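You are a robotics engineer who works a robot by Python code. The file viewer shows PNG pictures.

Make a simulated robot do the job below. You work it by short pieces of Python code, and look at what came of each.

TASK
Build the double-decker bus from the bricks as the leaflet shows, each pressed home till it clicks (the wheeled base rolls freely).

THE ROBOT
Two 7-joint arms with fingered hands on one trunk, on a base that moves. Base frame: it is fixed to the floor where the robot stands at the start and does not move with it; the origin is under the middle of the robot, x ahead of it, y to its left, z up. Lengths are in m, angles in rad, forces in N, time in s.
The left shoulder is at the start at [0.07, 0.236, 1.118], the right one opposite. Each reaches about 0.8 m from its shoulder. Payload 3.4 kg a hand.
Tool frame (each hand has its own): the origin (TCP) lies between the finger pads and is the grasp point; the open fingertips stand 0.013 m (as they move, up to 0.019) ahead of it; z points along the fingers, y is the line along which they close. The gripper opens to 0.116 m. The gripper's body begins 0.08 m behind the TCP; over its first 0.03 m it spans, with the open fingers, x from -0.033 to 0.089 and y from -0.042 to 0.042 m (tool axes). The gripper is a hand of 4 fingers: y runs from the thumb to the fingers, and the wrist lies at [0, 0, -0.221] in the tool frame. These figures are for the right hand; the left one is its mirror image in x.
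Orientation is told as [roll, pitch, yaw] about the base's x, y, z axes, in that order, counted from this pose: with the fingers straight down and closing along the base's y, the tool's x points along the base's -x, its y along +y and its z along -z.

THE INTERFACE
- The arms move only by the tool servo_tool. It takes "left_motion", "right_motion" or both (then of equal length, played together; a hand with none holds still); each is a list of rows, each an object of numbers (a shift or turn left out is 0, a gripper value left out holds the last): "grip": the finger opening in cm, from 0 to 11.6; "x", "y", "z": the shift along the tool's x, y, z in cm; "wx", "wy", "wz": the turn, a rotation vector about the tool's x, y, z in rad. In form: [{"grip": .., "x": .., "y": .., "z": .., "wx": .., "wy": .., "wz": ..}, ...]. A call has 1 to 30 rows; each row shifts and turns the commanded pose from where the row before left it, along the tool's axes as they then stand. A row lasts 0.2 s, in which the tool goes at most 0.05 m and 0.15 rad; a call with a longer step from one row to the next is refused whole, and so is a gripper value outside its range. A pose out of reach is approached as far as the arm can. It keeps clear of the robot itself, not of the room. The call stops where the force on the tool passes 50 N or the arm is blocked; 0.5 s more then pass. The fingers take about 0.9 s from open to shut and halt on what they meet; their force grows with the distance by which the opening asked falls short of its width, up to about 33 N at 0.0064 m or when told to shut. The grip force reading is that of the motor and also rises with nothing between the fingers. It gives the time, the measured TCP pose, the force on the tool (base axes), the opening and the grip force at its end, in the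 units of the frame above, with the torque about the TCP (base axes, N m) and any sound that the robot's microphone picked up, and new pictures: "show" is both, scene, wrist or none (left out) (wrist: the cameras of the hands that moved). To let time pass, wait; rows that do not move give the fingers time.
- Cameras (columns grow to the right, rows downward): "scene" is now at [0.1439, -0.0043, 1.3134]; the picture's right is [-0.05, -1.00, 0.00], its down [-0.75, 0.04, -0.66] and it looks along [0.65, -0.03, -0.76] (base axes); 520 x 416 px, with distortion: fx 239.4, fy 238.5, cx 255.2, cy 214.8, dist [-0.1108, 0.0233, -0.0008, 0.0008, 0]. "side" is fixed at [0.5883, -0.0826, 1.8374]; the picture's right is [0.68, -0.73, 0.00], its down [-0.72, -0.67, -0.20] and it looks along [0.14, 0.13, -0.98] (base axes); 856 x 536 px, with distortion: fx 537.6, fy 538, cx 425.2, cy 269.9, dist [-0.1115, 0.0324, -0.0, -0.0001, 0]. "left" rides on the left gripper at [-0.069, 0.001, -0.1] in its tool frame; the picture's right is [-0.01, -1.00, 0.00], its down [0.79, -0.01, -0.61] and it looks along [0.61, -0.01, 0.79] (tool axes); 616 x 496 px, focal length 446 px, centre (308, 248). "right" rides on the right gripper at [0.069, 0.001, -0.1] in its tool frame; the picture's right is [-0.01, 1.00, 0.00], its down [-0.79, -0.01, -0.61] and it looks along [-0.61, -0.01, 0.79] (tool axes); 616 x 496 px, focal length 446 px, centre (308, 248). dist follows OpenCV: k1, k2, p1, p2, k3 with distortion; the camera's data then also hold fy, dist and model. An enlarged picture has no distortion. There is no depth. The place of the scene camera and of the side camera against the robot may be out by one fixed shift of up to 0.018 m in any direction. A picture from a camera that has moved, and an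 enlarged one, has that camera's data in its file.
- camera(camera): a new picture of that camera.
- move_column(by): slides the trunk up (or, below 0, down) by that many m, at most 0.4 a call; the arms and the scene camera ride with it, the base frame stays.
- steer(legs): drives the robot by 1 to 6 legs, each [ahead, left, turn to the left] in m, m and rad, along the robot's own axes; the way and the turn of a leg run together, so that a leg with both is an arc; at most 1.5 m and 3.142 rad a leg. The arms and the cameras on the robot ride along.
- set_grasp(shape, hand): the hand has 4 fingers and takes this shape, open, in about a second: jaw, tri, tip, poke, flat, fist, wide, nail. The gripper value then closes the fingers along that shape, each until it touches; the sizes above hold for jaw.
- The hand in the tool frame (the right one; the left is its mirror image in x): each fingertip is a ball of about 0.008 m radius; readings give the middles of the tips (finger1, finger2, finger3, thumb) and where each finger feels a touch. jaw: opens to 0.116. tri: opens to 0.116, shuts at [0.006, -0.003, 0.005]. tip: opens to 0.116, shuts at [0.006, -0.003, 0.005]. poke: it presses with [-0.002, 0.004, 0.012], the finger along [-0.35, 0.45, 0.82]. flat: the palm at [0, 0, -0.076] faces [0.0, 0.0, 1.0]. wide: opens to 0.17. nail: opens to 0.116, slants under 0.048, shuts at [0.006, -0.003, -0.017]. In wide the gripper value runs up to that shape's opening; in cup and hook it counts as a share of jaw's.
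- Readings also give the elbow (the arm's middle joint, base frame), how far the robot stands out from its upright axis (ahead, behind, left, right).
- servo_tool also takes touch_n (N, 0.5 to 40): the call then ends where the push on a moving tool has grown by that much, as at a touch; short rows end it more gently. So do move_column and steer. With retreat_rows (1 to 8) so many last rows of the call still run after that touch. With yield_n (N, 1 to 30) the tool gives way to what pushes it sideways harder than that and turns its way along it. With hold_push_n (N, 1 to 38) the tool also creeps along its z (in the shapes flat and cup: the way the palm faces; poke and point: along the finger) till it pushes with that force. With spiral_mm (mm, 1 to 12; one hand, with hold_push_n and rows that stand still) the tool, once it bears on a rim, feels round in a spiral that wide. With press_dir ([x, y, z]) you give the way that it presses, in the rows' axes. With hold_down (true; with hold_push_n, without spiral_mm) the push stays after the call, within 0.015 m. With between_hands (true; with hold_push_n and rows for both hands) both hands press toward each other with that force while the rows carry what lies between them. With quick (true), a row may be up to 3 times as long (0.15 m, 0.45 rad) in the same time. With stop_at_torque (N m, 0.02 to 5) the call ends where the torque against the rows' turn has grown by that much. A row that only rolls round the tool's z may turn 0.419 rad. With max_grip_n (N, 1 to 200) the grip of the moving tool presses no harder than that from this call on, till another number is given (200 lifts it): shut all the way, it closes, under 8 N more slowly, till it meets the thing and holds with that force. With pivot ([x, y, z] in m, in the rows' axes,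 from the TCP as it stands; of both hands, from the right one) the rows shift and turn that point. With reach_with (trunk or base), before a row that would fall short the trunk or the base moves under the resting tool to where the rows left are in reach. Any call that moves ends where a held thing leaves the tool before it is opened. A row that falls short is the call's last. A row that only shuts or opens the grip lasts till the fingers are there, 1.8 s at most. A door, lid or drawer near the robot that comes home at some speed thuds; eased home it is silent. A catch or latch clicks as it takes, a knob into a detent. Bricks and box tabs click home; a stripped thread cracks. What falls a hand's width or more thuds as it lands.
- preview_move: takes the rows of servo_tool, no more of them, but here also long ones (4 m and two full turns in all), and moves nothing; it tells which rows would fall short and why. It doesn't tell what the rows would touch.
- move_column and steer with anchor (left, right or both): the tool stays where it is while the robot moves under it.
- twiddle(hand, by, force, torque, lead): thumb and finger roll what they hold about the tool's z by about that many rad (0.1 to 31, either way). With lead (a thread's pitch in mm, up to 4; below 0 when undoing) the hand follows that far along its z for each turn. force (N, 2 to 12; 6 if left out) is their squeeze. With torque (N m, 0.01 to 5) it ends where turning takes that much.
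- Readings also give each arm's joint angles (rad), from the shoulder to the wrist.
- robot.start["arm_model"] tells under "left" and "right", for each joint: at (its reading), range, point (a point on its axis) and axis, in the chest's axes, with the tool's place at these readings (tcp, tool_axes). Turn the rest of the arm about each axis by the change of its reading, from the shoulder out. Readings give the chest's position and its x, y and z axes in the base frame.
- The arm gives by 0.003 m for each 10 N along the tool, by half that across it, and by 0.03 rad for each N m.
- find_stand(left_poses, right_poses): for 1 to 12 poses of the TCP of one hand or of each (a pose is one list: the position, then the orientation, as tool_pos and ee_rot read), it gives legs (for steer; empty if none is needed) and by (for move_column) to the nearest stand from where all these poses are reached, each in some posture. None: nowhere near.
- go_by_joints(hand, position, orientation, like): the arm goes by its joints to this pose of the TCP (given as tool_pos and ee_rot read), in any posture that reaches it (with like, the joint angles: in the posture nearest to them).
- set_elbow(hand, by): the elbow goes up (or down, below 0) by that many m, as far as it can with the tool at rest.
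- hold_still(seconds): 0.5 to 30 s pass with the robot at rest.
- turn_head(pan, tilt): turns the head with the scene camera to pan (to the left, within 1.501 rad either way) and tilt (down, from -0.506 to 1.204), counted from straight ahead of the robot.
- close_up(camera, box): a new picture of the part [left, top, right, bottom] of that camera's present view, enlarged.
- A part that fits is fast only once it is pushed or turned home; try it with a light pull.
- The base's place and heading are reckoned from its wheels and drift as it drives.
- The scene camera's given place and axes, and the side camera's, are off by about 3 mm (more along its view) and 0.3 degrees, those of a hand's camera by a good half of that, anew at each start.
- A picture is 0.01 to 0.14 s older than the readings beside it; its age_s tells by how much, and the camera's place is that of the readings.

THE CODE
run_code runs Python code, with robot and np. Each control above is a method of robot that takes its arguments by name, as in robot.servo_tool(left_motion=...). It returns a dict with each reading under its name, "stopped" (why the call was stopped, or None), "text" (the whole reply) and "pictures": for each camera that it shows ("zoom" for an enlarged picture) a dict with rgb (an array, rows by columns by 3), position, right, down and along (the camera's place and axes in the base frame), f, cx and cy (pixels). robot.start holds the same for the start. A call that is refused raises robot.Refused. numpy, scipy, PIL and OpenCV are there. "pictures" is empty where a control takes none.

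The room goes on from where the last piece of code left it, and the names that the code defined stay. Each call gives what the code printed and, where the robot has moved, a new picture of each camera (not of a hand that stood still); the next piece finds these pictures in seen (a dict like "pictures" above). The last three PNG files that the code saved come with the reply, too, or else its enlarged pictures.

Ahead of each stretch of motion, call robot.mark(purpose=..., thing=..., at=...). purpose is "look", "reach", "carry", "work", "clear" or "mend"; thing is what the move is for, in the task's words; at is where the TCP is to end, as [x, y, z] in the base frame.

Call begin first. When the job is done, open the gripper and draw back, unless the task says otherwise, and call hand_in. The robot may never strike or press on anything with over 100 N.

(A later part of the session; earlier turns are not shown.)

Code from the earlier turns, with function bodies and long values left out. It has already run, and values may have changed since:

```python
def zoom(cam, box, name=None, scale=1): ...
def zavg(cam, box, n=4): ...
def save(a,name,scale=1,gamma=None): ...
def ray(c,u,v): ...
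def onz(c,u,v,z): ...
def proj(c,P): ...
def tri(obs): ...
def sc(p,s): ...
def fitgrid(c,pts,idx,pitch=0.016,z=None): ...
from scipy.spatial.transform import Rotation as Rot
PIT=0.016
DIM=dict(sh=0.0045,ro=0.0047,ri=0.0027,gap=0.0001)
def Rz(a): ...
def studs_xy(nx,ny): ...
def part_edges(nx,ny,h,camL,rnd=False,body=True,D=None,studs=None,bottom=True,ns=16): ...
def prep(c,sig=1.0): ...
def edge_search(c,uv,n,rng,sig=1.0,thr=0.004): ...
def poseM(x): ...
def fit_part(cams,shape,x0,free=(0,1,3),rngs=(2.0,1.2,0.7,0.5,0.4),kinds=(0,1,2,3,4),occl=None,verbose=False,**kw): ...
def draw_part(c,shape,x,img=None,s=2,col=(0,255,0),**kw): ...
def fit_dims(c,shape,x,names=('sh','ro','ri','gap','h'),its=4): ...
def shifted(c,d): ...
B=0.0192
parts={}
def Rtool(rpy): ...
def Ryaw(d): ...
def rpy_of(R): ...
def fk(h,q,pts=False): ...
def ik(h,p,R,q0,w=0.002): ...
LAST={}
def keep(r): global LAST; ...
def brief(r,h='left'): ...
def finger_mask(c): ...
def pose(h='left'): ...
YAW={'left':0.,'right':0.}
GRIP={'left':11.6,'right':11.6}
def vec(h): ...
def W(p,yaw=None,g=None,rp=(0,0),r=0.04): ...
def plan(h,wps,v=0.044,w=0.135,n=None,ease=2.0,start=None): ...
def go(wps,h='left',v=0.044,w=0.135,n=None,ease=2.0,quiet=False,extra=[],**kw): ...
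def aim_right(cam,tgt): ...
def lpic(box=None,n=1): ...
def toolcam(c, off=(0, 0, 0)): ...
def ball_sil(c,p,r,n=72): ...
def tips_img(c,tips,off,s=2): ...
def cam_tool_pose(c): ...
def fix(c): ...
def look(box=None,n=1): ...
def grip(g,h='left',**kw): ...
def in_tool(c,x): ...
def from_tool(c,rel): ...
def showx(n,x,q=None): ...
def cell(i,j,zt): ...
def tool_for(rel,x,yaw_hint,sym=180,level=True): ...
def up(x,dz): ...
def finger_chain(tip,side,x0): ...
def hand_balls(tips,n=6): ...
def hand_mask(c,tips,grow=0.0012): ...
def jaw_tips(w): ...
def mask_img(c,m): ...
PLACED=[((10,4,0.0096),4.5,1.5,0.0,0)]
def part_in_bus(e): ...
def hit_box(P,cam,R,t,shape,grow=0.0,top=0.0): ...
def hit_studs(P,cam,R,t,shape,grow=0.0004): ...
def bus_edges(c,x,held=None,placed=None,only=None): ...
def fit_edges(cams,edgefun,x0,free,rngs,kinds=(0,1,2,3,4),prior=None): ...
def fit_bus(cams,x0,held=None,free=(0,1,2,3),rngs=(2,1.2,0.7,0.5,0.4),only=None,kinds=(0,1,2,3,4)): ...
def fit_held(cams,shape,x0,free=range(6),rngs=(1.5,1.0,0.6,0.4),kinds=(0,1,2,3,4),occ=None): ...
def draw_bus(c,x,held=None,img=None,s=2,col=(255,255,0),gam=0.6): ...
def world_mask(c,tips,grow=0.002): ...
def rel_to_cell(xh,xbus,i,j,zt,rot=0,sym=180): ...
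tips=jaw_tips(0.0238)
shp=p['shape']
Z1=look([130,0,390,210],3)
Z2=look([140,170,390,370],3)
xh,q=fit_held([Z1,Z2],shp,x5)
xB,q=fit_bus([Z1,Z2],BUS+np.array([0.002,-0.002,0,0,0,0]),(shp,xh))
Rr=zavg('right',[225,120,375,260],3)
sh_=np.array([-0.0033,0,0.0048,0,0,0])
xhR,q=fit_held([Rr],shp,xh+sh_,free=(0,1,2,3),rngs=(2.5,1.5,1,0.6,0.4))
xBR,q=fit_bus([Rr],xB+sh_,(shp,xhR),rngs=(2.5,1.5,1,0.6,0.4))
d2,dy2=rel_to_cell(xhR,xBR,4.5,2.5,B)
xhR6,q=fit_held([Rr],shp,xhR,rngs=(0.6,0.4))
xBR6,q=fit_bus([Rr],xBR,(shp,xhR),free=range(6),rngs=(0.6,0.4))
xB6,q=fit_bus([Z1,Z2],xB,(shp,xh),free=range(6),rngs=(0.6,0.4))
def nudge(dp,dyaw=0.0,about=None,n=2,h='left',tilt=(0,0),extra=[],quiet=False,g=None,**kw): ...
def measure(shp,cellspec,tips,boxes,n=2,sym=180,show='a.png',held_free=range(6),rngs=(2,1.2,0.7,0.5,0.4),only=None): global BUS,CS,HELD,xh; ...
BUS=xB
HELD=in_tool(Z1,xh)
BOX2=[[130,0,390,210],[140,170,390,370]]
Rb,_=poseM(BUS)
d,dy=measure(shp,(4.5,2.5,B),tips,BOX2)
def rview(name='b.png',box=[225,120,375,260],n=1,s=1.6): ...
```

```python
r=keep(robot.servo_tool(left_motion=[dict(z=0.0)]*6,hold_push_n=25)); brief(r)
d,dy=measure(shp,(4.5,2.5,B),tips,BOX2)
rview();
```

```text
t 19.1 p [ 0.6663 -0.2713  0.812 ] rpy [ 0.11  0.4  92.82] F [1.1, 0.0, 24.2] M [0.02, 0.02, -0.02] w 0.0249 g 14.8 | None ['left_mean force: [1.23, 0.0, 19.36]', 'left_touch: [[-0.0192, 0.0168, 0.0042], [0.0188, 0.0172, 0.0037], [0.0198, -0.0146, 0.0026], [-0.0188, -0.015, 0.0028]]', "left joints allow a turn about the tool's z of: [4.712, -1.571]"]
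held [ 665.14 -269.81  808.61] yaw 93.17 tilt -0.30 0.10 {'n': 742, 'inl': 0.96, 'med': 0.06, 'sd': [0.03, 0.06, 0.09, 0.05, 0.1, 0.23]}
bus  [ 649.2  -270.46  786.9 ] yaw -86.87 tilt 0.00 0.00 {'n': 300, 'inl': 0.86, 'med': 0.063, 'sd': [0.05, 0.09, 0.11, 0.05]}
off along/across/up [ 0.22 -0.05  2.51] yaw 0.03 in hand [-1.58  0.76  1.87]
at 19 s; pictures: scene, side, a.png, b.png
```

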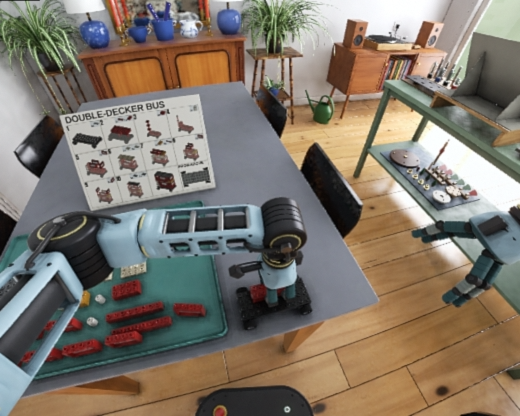

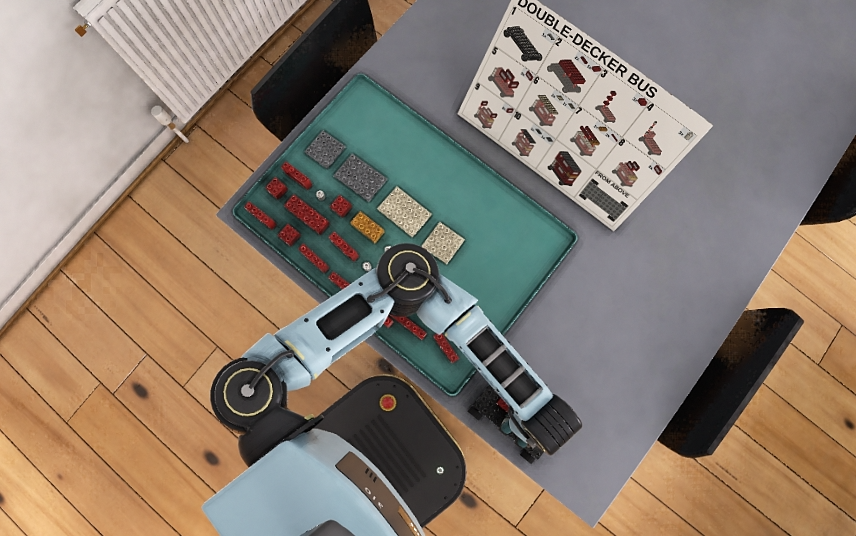

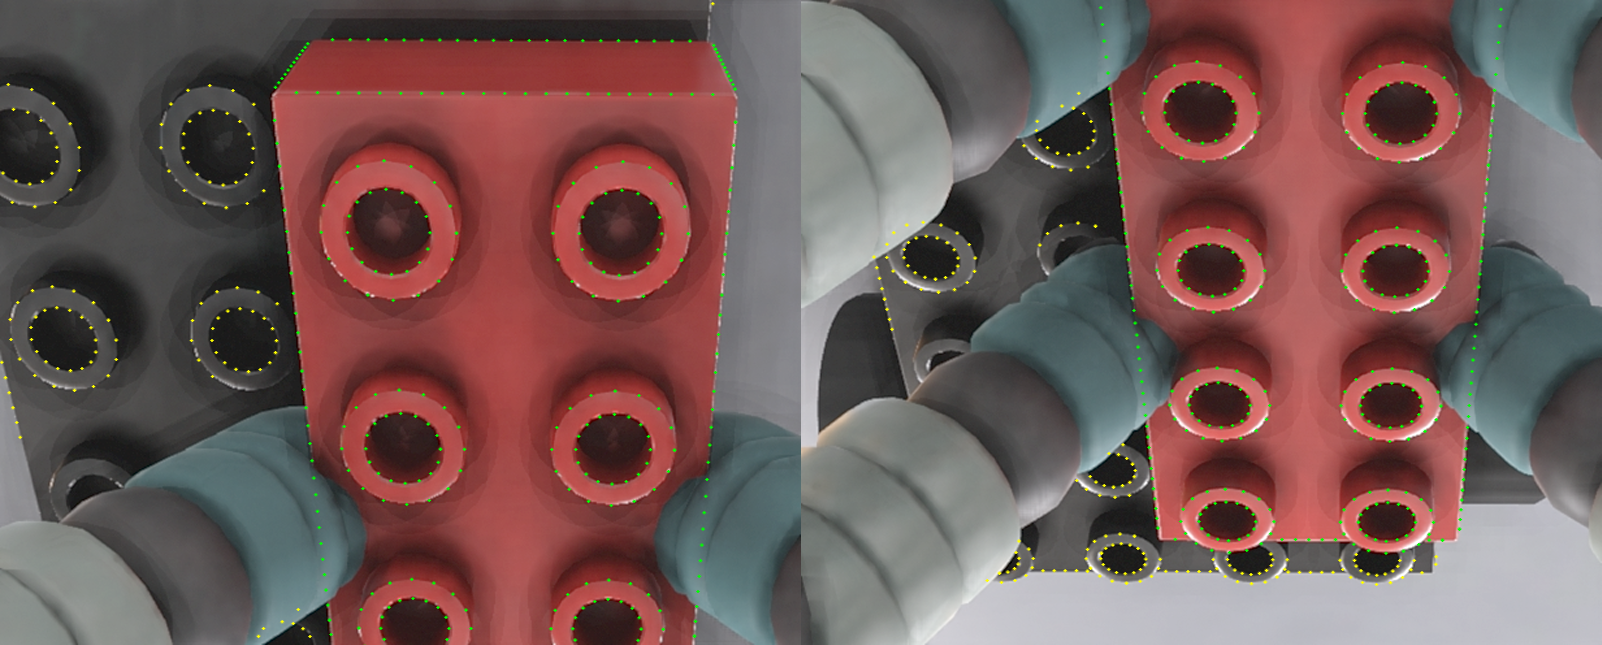

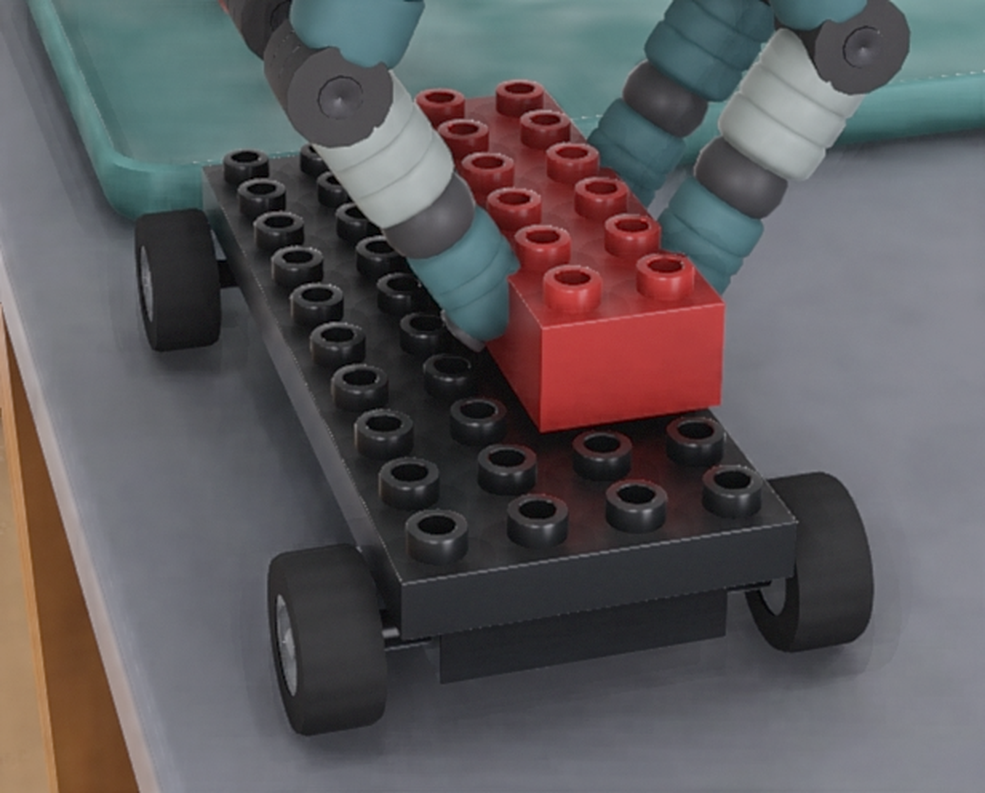

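```python
r=keep(robot.servo_tool(left_motion=[dict(z=0.0,grip=1.8)]+[dict(z=0.0)]*5,hold_push_n=36)); GRIP['left']=1.8; brief(r)
d,dy=measure(shp,(4.5,2.5,B),tips,BOX2)
rview();
```

```text
t 21.1 p [ 0.6667 -0.2712  0.8077] rpy [ 0.17  0.57 92.88] F [1.7, 0.4, 34.7] M [0.03, 0.12, 0.0] w 0.0259 g 33.1 | None ['left_mean force: [1.78, 0.06, 32.99]', 'left_touch: [[-0.0188, 0.0166, 0.0032], [0.0191, 0.0164, 0.0031], [0.0193, -0.0152, 0.0026], [-0.019, -0.0148, 0.0027]]', "left joints allow a turn about the tool's z of: [4.712, -1.571]", 'heard: click']
held [ 665.14 -270.36  806.96] yaw 93.19 tilt -0.37 -0.35 {'n': 736, 'inl': 0.96, 'med': 0.061, 'sd': [0.03, 0.06, 0.1, 0.05, 0.11, 0.22]}
bus  [ 649.32 -270.97  788.1 ] yaw -86.85 tilt 0.00 0.00 {'n': 310, 'inl': 0.86, 'med': 0.064, 'sd': [0.05, 0.09, 0.11, 0.05]}
off along/across/up [ 0.26 -0.17 -0.33] yaw 0.04 in hand [-1.5   1.04  0.99]
at 21 s; pictures: scene, left, side, a.png, b.png
```

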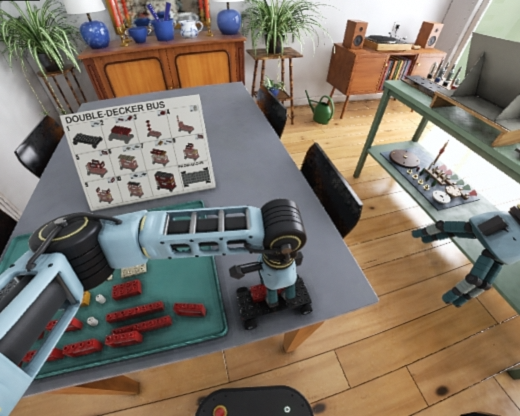

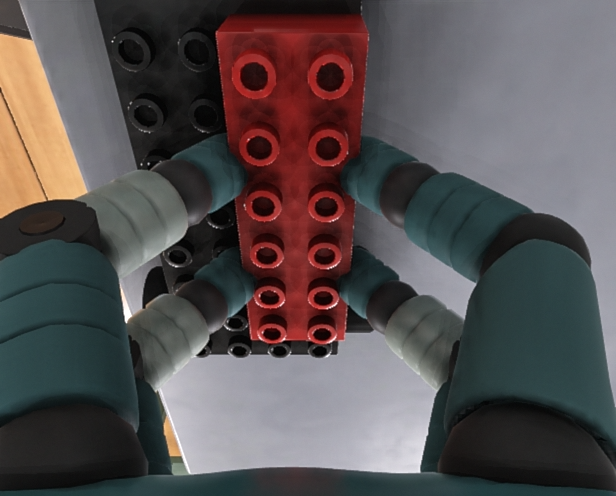

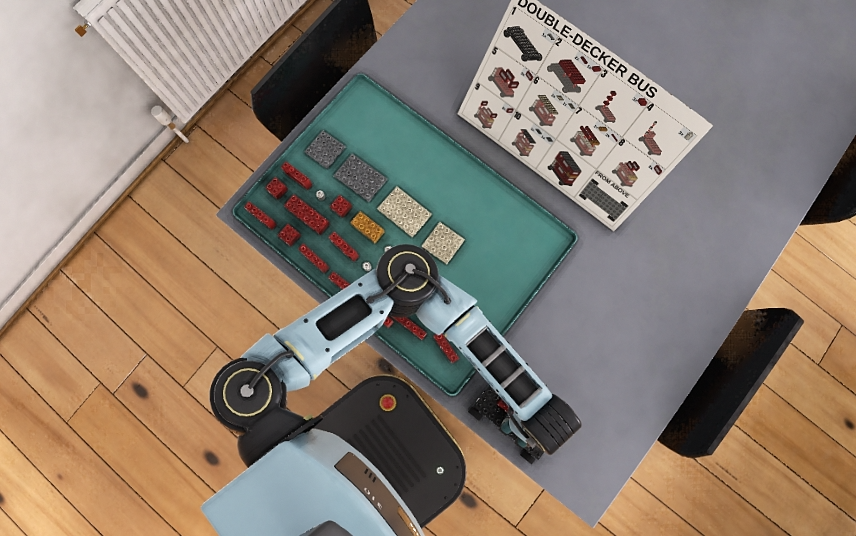

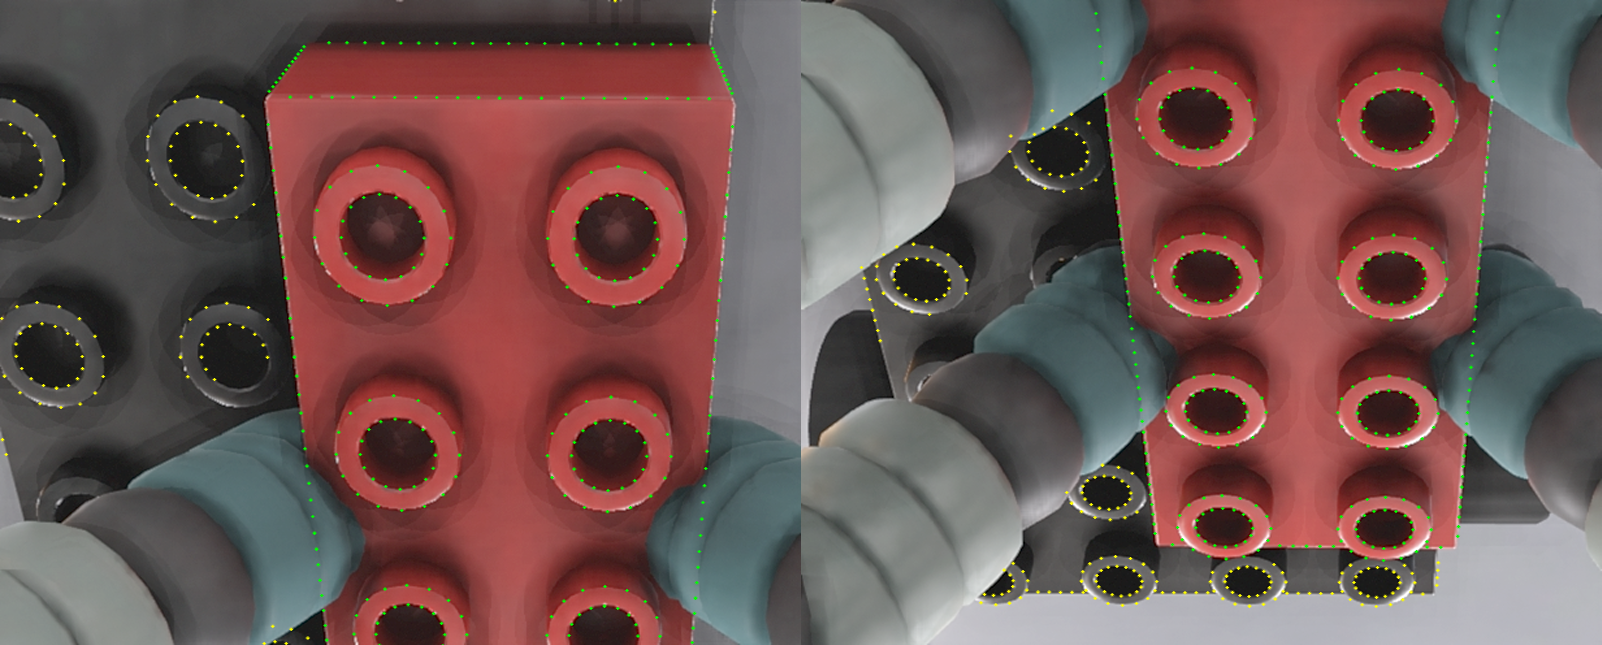

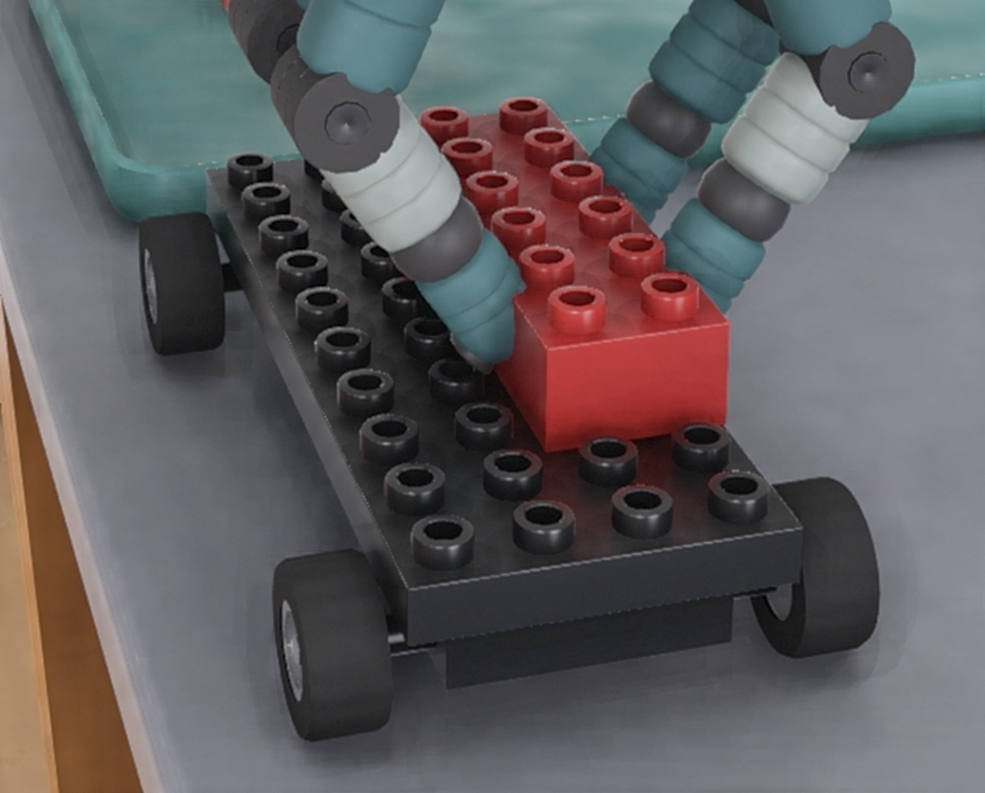

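```python
PLACED.append(((6,2,B),4.5,2.5,B,0)); del parts['r26B']
def unload(left=2.0):
    F=LAST['left_ft_force'][2]; dz=max(0,(F-left)*0.03)
    if dz>0.05:
        r=keep(robot.servo_tool(left_motion=[dict(z=-dz*0.6),dict(z=-dz*0.4)])); brief(r)
robot.mark(purpose='clear',thing='red 2x6 brick',at=[0.665,-0.27,0.86])
unload()
```

```text
t 21.9 p [ 0.6659 -0.2707  0.8091] rpy [ 0.46  0.17 92.99] F [0.9, 0.7, 12.5] M [-0.05, 0.04, 0.0] w 0.0255 g 33.0 | None ['left_touch: [[-0.019, 0.017, 0.0031], [0.0189, 0.017, 0.0033], [0.0192, -0.0148, 0.003], [-0.019, -0.015, 0.0016]]', "left joints allow a turn about the tool's z of: [4.712, -1.571]"]
at 22 s; pictures: scene, side
```

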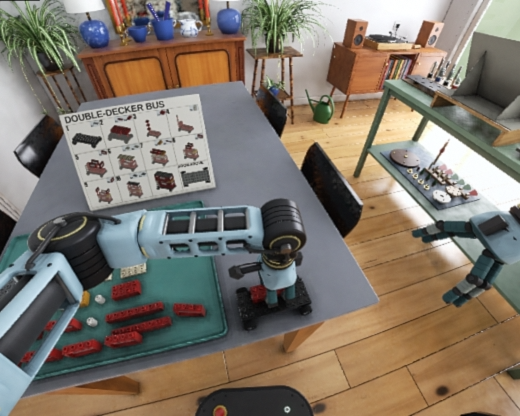

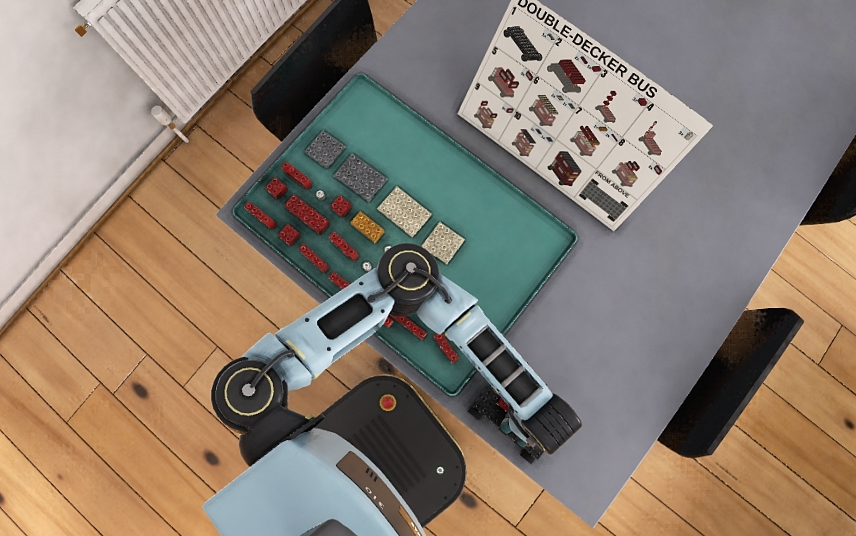

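```python
def release_go(g_open,wps,k=0.044,left=1.0,v=0.044,w=0.135,quiet=False):
    F=LAST['left_ft_force'][2]; dz=max(0,(F-left)*k); pre=[]
    if dz>0.08: pre=[dict(z=-dz*0.6),dict(z=-dz*0.4)] if dz>0.7 else [dict(z=-dz)]
    if dz>0.7: pre.append(dict(z=0.0))
    pre.append(dict(grip=float(g_open))); GRIP['left']=g_open
    st=vec('left'); st[2]+=min(F,35)*0.00005
    rows,X=plan('left',wps,v,w,start=st)
    allr=pre+rows
    r=keep(robot.servo_tool(left_motion=allr[:30]))
    if len(allr)>30 and not r['stopped']: r=keep(robot.servo_tool(left_motion=allr[30:]))
    YAW['left']=np.degrees(X[-1,5]);GRIP['left']=X[-1,6]
    brief(r); print('   err mm',((np.array(r['left_tool_pos'])-X[-1,:3])*1000).round(2),'rows',len(allr)); return r
p0,_=pose()
r=release_go(4.2,[W(p0+[0,0,0.03])],v=0.02)
x=parts['r26A']['x']
robot.mark(purpose='reach',thing='second red 2x6 brick',at=[float(v) for v in x[:3]])
r=go([W([p0[0],p0[1]+0.03,0.875],r=0.04),W([x[0],x[1],0.86],np.degrees(x[3])+90,g=11.0)])
r=keep(robot.set_grasp(shape='tip',hand='left')); GRIP['left']=11.6; brief(r); print(r['left_fingertips'])
```

```text
t 24.2 p [ 0.6664 -0.2702  0.8385] rpy [-0.4  -0.23 92.93] F [-0.3, 0.6, 0.3] M [0.02, 0.04, 0.01] w 0.0416 g 0.1 | None ["left joints allow a turn about the tool's z of: [4.712, -1.396]"]
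   err mm [ 0.5  0.5 -0.6] rows 6
t 28.7 p [0.6631 0.318  0.8577] rpy [0.   0.4  4.53] F [0.0, -0.4, 0.1] M [0.0, -0.01, 0.01] w 0.1096 g 0.0 | None ["left joints allow a turn about the tool's z of: [1.571, -4.363]"]
   err mm [-0.61 -0.29 -2.3 ] rows 16
t 29.6 p [0.6631 0.3179 0.8577] rpy [0.   0.4  4.41] F [-0.1, 0.4, -0.2] M [0.01, 0.02, 0.0] w 0.1159 g 0.0 | None []
[[-0.0191, 0.0663, 0.005], [0.0189, 0.0663, 0.0048], [0.0191, -0.0664, 0.004], [-0.0189, -0.0664, 0.0049]]
at 30 s; pictures: scene, left, side
```

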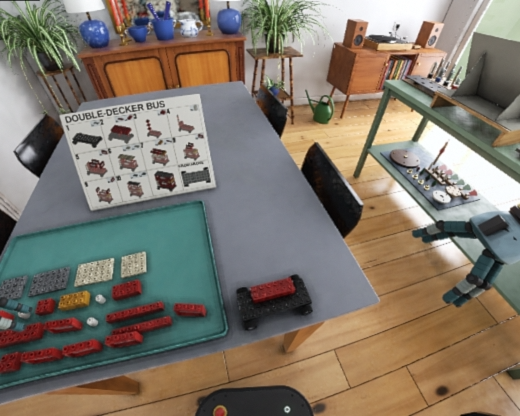

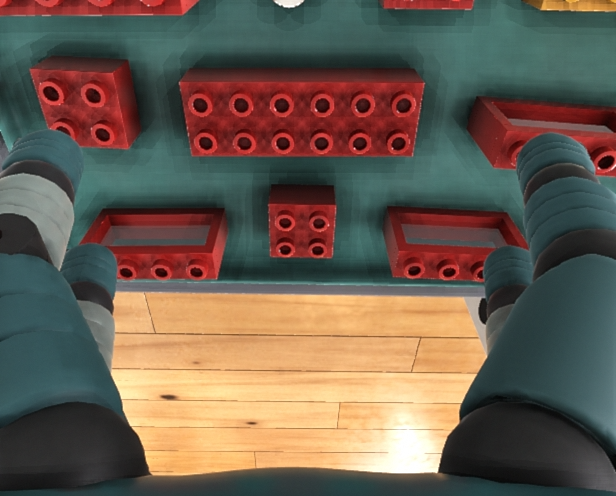

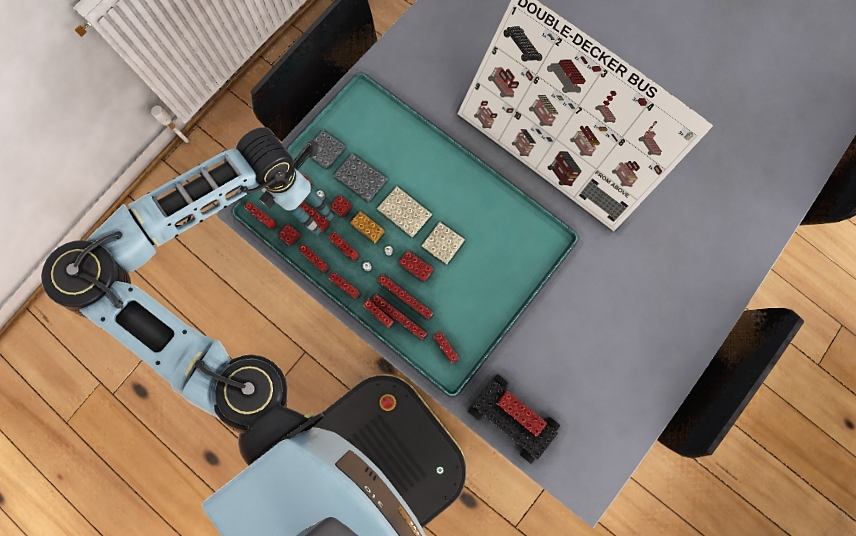

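```python
def box_dist(Bl,R,t,shape,studs=True):
    a=(Bl[:,:3]-t)@R
    if len(shape)>3:
        dx=np.maximum(np.hypot(a[:,0],a[:,1])-0.0078,0); dz=np.maximum(np.maximum(a[:,2],-shape[2]-a[:,2]),0); d=np.hypot(dx,dz)
    else:
        hx=np.array([shape[0]*PIT/2,shape[1]*PIT/2,shape[2]/2]); q=np.abs(a-[0,0,-shape[2]/2])-hx
        d=np.linalg.norm(np.maximum(q,0),axis=1)+np.minimum(q.max(1),0)
    if studs:
        s=studs_xy(shape[0],shape[1]); dx=np.maximum(np.linalg.norm(a[:,None,:2]-s[None],axis=2).min(1)-DIM['ro'],0)
        dz=np.maximum(np.maximum(a[:,2]-DIM['sh'],-a[:,2]),0); d=np.minimum(d,np.hypot(dx,dz))
    return d-Bl[:,3]
def clearance(p,R,tips,skip=(),bus=None,top=4,placed=None):
    Bl=hand_balls(tips,7); Bl[:,:3]=Bl[:,:3]@R.T+p; out=[]
    for n,q in parts.items():
        if n in skip: continue
        d=box_dist(Bl,*poseM(q['x']),q['shape']); k=d.argmin(); out.append((round(d[k]*1000,1),n,int(k//21)))
    Rb,tb=poseM(BUS if bus is None else bus)
    for m,e in enumerate(placed or PLACED):
        R2,t2=part_in_bus(e); d=box_dist(Bl,Rb@R2,Rb@t2+tb,e[0]); k=d.argmin(); out.append((round(d[k]*1000,1),'bus%d'%m,int(k//21)))
    return [(float(a),b,c) for a,b,c in sorted(out)[:top]]
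def tip_tips(w):
    f=1-w/0.116; x=-0.019+0.013*f; yc=-0.003*f; y=w/2+0.008
    return [[x,yc+y,0.005],[0.019,0.066,0.005],[0.019,-0.066,0.005],[x,yc-y,0.005]]
def survey(names,tips,box=None,n=2,show='a.png',rngs=(2.5,1.5,1,0.6,0.4)):
    c=look(box,n); c['mask']=hand_mask(c,tips); im=None; out={}
    for nm in names:
        q=parts[nm]; rnd=len(q['shape'])>3
        occ=[(o['shape'],o['x']) for k,o in parts.items() if k!=nm and np.linalg.norm(o['x'][:2]-q['x'][:2])<0.12]
        x,info=fit_held([c],q['shape'],q['x'],free=(0,1) if rnd else (0,1,3),rngs=rngs[:2],occ=occ)
        x,info=fit_held([c],q['shape'],x,free=(0,1,2) if rnd else (0,1,2,3),rngs=rngs[2:],occ=occ)
        print(nm,(x[:3]*1000).round(1),'d',((x-q['x'])[:3]*1000).round(1),round(np.degrees(x[3]),1),info); out[nm]=x
        im=draw_part(c,q['shape'],x,im,s=1.6)
    if show: save(im,show)
    return out,c
o,c=survey(['r26A','sA','sB','wB','wC','wD'],jaw_tips(0.116),[0,0,616,330])
for k in o: parts[k]['x']=o[k]
x=parts['r26A']['x']; yw=np.degrees(x[3])+90; R=Ryaw(yw)
pg=x[:3]-R@np.array([-0.0165,-0.0005,0.0])
print(pg,clearance(pg,R,tip_tips(0.105)))
```

```text
r26A [662.9 318.  779.3] d [-0.9 -0.3 -0.4] -85.1 {'n': 816, 'inl': 0.81, 'med': 0.102, 'sd': [0.07, 0.03, 0.16, 0.05]}
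sA [658.8 407.9 778.4] d [-1.4  0.3 -1.3] -87.8 {'n': 298, 'inl': 0.71, 'med': 0.114, 'sd': [0.19, 0.24, 0.49, 0.23]}
sB [606.5 313.7 778.9] d [-1.  -0.3 -0.8] -86.3 {'n': 311, 'inl': 0.61, 'med': 0.144, 'sd': [0.42, 0.05, 0.6, 0.27]}
wB [593.2 385.4 797.1] d [-2.4  0.3 -1.8] -84.6 {'n': 309, 'inl': 0.7, 'med': 0.13, 'sd': [0.32, 0.13, 0.4, 0.2]}
wC [664.6 208.2 794.6] d [-2.1 -2.3 -4.3] -89.5 {'n': 141, 'inl': 0.83, 'med': 0.077, 'sd': [0.29, 0.39, 0.83, 0.15]}
wD [605.6 237.5 796.9] d [-2.1 -0.9 -2. ] -88.5 {'n': 285, 'inl': 0.7, 'med': 0.127, 'sd': [0.27, 0.16, 0.39, 0.2]}
[0.64636862 0.31706639 0.77930735] [(3.8, 'r26A', 3), (5.3, 'sA', 0), (9.7, 'wC', 3), (10.3, 'wD', 2)]
at 30 s; pictures: a.png
```

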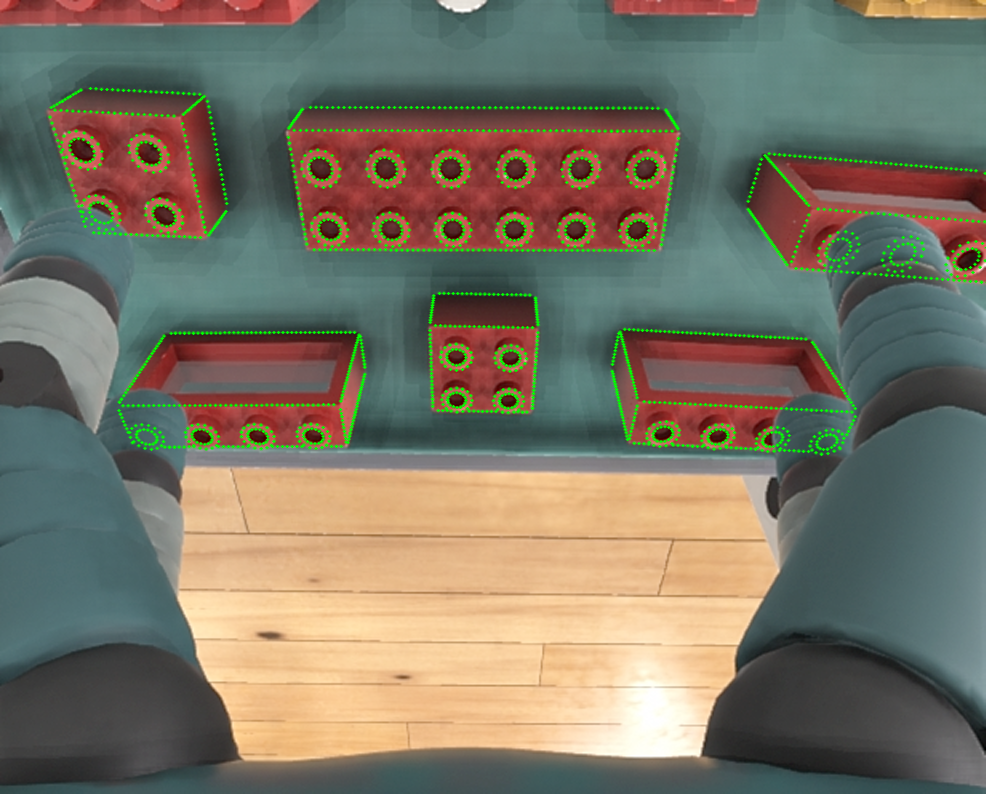

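```python
r=go([W(pg+[0,0,0.032],yw,10.5)],v=0.025)
print(r['left_fingertips'])
def tips_now(): return [list(t) for t in LAST['left_fingertips']]
o,c=survey(['r26A'],tips_now(),[0,0,616,330],show=None)
p1,R1=cam_tool_pose(c); print('brick in tool',in_tool(c,o['r26A'])[0]*1000)
```

```text
t 30.9 p [0.6478 0.3174 0.811 ] rpy [-0.17  0.11  5.16] F [-0.2, -0.5, 0.4] M [0.01, -0.02, 0.0] w 0.1058 g 0.0 | None ["left joints allow a turn about the tool's z of: [1.571, -4.189]"]
   err mm [ 1.43  0.33 -0.31] rows 4
[[-0.0193, 0.0603, 0.0045], [0.0186, 0.0592, 0.0044], [0.0187, -0.0588, 0.0051], [-0.0188, -0.0616, 0.005]]
r26A [662.6 318.  780.5] d [-0.3 -0.   1.2] -85.0 {'n': 825, 'inl': 0.85, 'med': 0.086, 'sd': [0.05, 0.02, 0.1, 0.05]}
brick in tool [-16.68745297  -0.68175019  31.5224103 ]
at 31 s; pictures: scene, left, side, 158_zoom.png, 159_zoom.png
```

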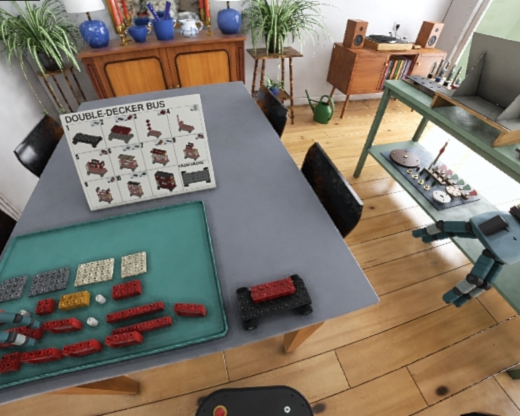

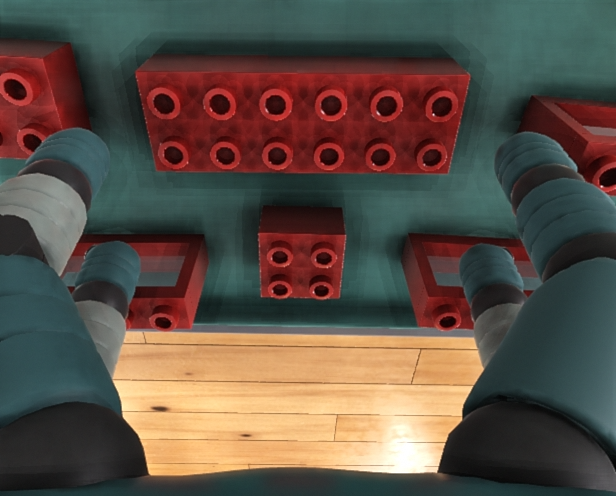

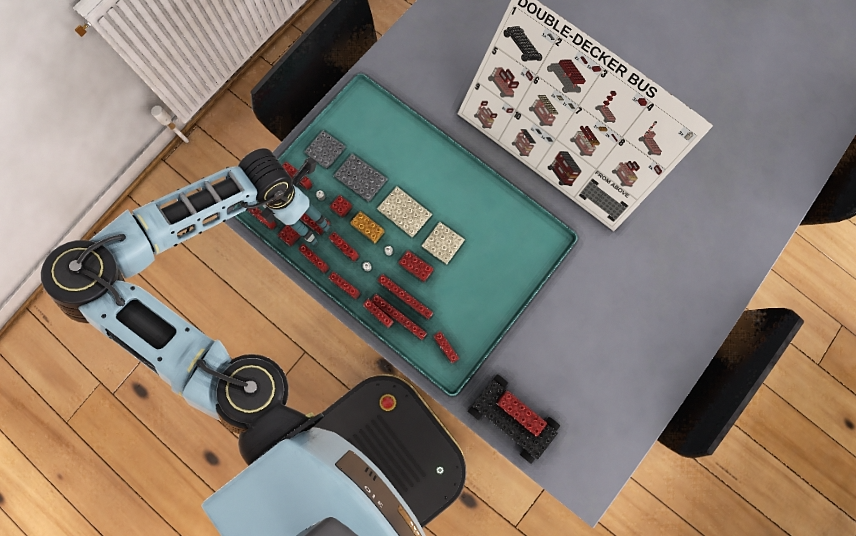

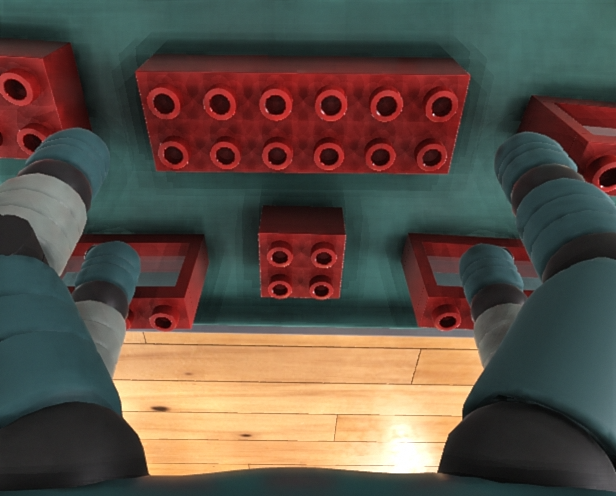

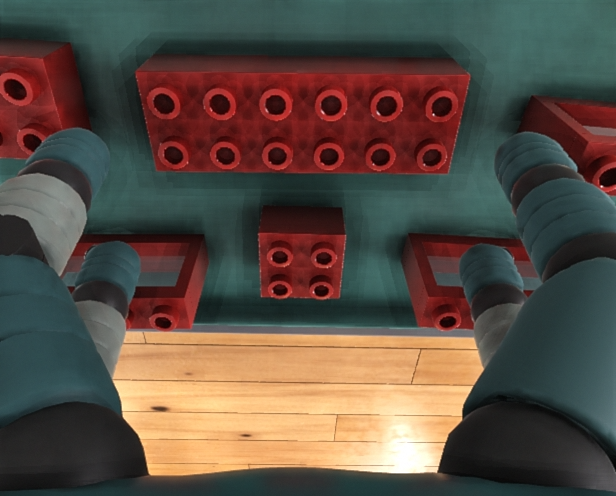

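```python
OFF=np.array([-0.0023,-0.0026,0.0]); BUS[:2]+=np.array([-0.0002,0.0013])
for q in parts.values(): q['x'][0]+=0.0013
def approach(nm,want,tips,sym=180,yaw_rel=None,box=[0,0,616,400],n=4,g=None,show=None,extra=[],go_=True,**kw):
    """measure part nm, then bring it to the place 'want' in the tool frame; yaw_rel: tool yaw minus part yaw (mod sym)"""
    o,c=survey([nm],tips,box,show=show or 'a.png'); x=o[nm]; parts[nm]['x']=x
    pc,Rc=cam_tool_pose(c); yaw_now=np.degrees(rpy_of(Rc)[2])
    dyaw=0 if yaw_rel is None else (np.degrees(x[3])+yaw_rel-yaw_now+sym/2)%sym-sym/2
    R=Ryaw(yaw_now+dyaw); pt=x[:3]-R@np.array(want)
    print('move',((pt-pc)*1000).round(1),'dyaw',round(dyaw,2),'clear',clearance(pt,R,tips))
    if go_:
        dp=pt-pc; e=np.degrees(rpy_of(Rc)); p_,R_=pose()
        tl=Rot.from_matrix(R@Rc.T).as_rotvec()
        # sideways part early, then straight down
        fr=np.diff(np.sin(np.linspace(-np.pi/2,np.pi/2,n+1)))/2; fs=np.zeros(n); m=max(1,n//2); fs[:m]=1/m
        rows=[]
        for a,b in zip(fr,fs):
            v=Rc.T@np.array([dp[0]*b,dp[1]*b,dp[2]*a])*100; w=Rc.T@tl*b
            rows.append(dict(x=float(v[0]),y=float(v[1]),z=float(v[2]),wx=float(w[0]),wy=float(w[1]),wz=float(w[2])))
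        if g is not None: rows[0]['grip']=g; GRIP['left']=g
        r=keep(robot.servo_tool(left_motion=rows+extra,**kw)); YAW['left']+=dyaw; brief(r)
    return x
def check_in(nm,tips,box=[0,0,616,400],free=range(6)):
    global HELD
    c=look(box,2); c['mask']=hand_mask(c,tips); q=parts[nm]
    x,info=fit_held([c],q['shape'],q['x'],free=[f for f in (0,1,2,3) if f in free],rngs=(3,2,1.2)); x,info=fit_held([c],q['shape'],x,free=free,rngs=(1,0.6,0.4))
    showx(nm,x,info); HELD=in_tool(c,x); print('in hand',(HELD[0]*1000).round(2)); save(draw_part(c,q['shape'],x,s=1.6),'a.png'); return x
x=approach('r26A',[-0.019,-0.0005,0.0],tips_now(),yaw_rel=90)
x=check_in('r26A',tips_now())
```

```text
r26A [663.9 318.2 780.5] d [-0.3  0.2  1.2] -85.0 {'n': 826, 'inl': 0.84, 'med': 0.087, 'sd': [0.05, 0.02, 0.1, 0.05]}
move [ -0.9  -0.2 -31.5] dyaw -0.09 clear [(4.5, 'r26A', 3), (5.0, 'sA', 0), (7.7, 'wD', 2), (8.3, 'wB', 1)]
t 32.0 p [0.6469 0.3176 0.781 ] rpy [-0.17  0.11  5.16] F [0.2, 0.3, -0.2] M [-0.02, 0.0, 0.02] w 0.1058 g 0.1 | None ["left joints allow a turn about the tool's z of: [1.571, -4.189]"]
r26A [664.56 317.2  779.43] yaw -85.20 tilt 0.29 0.98 {'n': 812, 'inl': 0.88, 'med': 0.074, 'sd': [0.04, 0.03, 0.08, 0.07, 0.14, 0.14]}
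in hand [-18.87  -1.46   0.14]
at 32 s; pictures: scene, left, side, a.png
```

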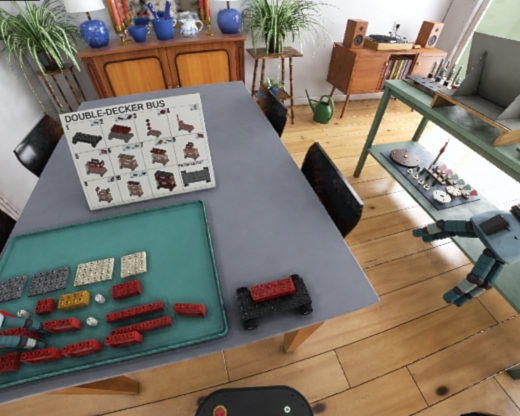

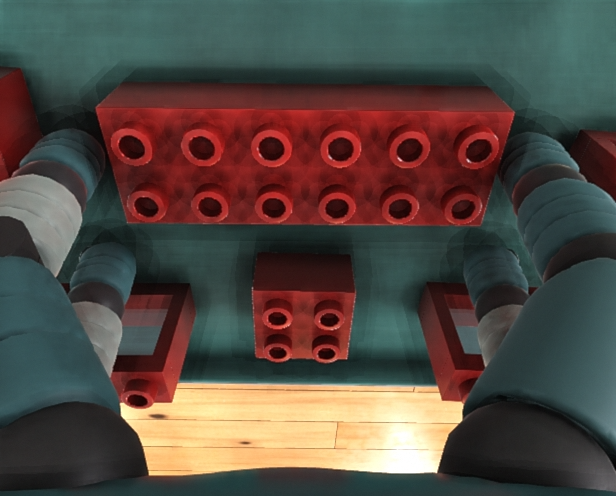

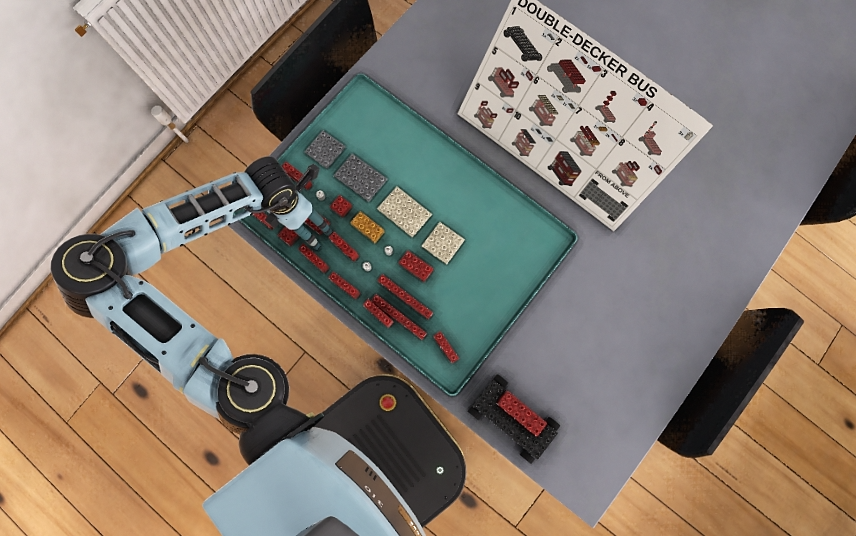

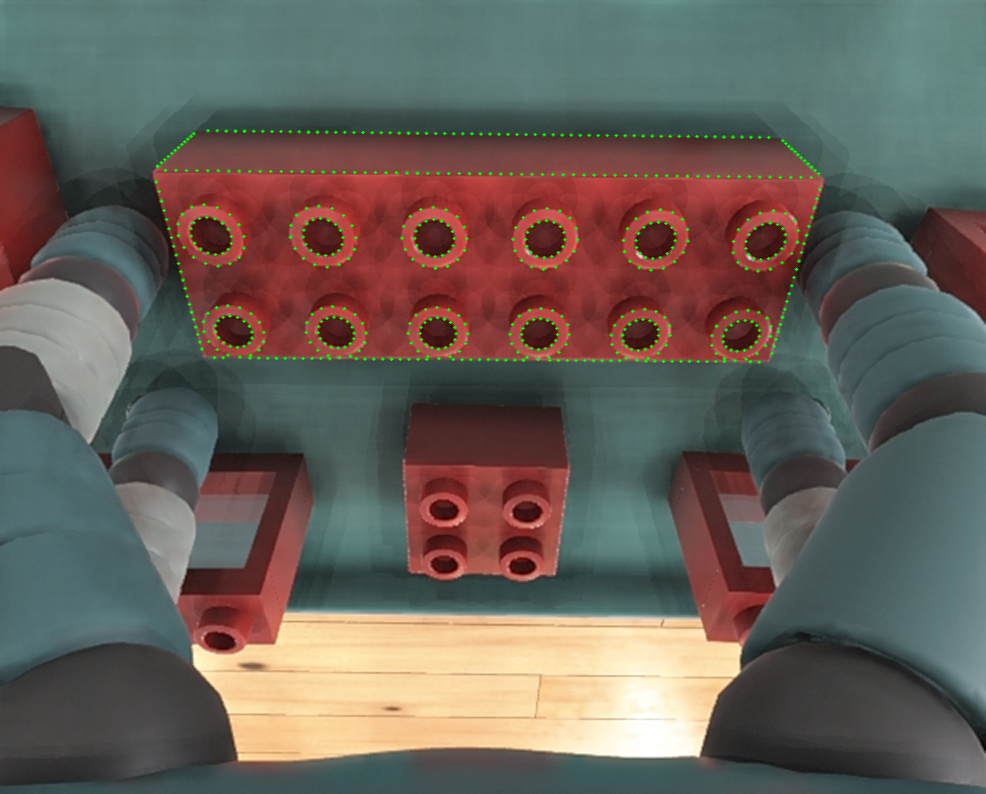

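```python
r=grip(8.3)
x=check_in('r26A',tips_now())
```

```text
t 33.0 p [0.6469 0.3175 0.7812] rpy [-0.17  0.11  5.04] F [-0.1, 0.2, 2.1] M [0.04, -0.02, 0.01] w 0.0835 g 26.6 | None ['left_mean force: [-0.11, 0.12, 0.2]', "left joints allow a turn about the tool's z of: [1.571, -4.189]"]
   tips [[-0.019, 0.0523, 0.0035], [0.019, 0.0479, 0.0052], [0.0194, -0.046, 0.0049], [-0.0189, -0.0499, 0.005]]
r26A [664.22 319.68 779.3 ] yaw -85.04 tilt 0.23 0.93 {'n': 726, 'inl': 0.9, 'med': 0.066, 'sd': [0.04, 0.03, 0.08, 0.07, 0.15, 0.15]}
in hand [-18.77   1.23   0.42]
at 33 s; pictures: scene, left, side, a.png
```

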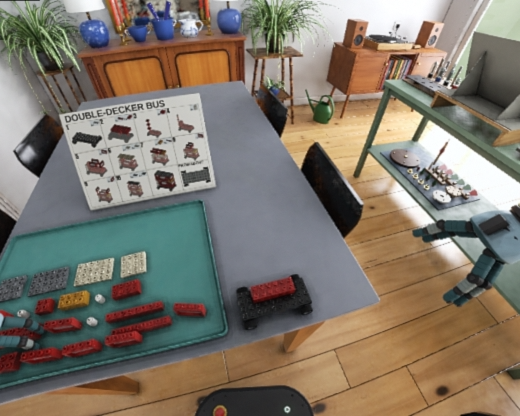

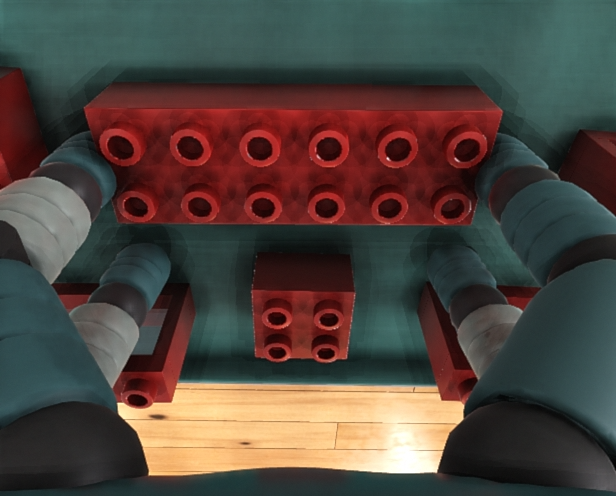

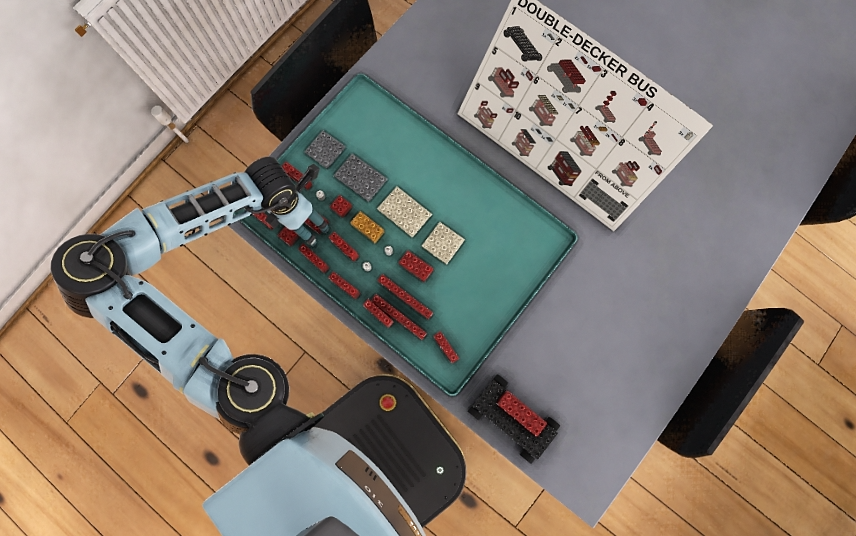

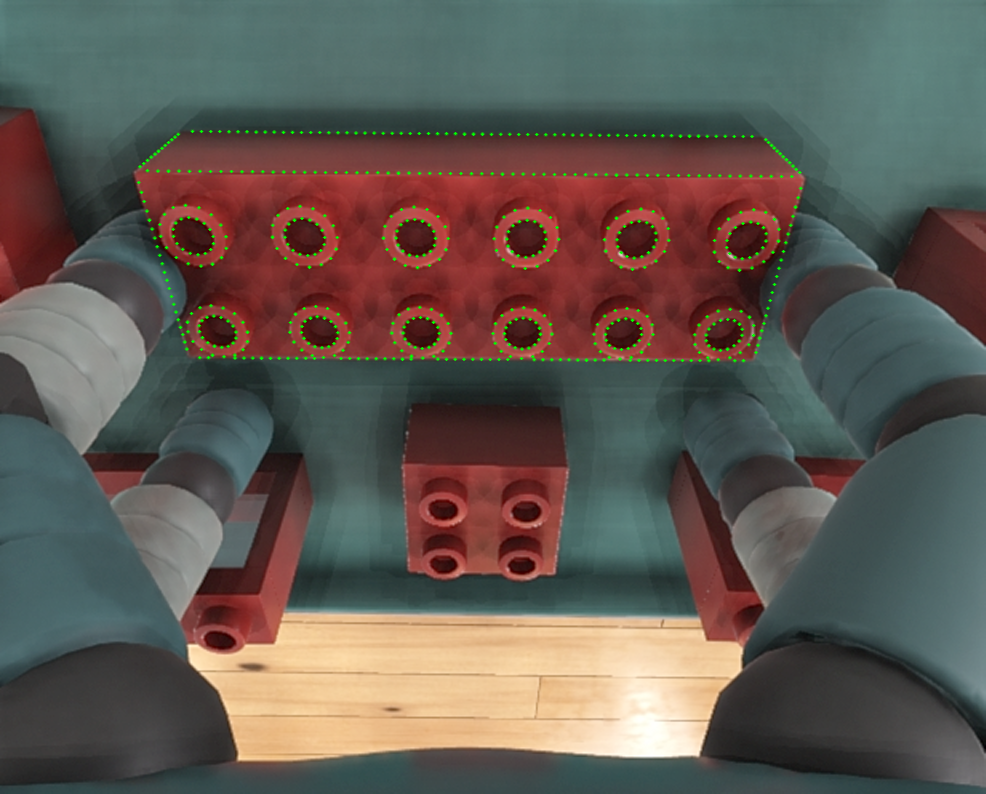

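```python
print(LAST.get('left_touch'))
tgt=cell(4.5,0.5,B)
robot.mark(purpose='carry',thing='second red 2x6 brick',at=[float(v) for v in tgt[:3]])
p0,_=pose()
r=go([W(p0+[0,0,0.012])],v=0.012); print(r['left_fingertips'])
parts['r26A']['x'][2]+=0.0115
x=check_in('r26A',tips_now())
```

```text
None
t 34.4 p [0.6468 0.3193 0.7929] rpy [-0.17  0.11  5.16] F [0.6, 0.1, 0.5] M [-0.05, 0.04, -0.02] w 0.0692 g 1.6 | None ['left_touch: [[-0.0191, 0.0515, 0.0013], -, -, [-0.0192, -0.0451, 0.0038]]', "left joints allow a turn about the tool's z of: [1.571, -4.189]"]
   err mm [-0.1  1.8 -0.3] rows 4
[[-0.019, 0.0523, 0.0035], [0.0195, 0.0359, 0.0041], [0.0196, -0.0331, 0.0044], [-0.0183, -0.0467, 0.0039]]
r26A [664.09 319.67 790.69] yaw -84.84 tilt 0.63 0.21 {'n': 518, 'inl': 0.5, 'med': 0.114, 'sd': [0.08, 0.05, 0.15, 0.14, 0.3, 0.21]}
in hand [-18.54   0.98   1.14]
at 34 s; pictures: scene, left, side, a.png
```

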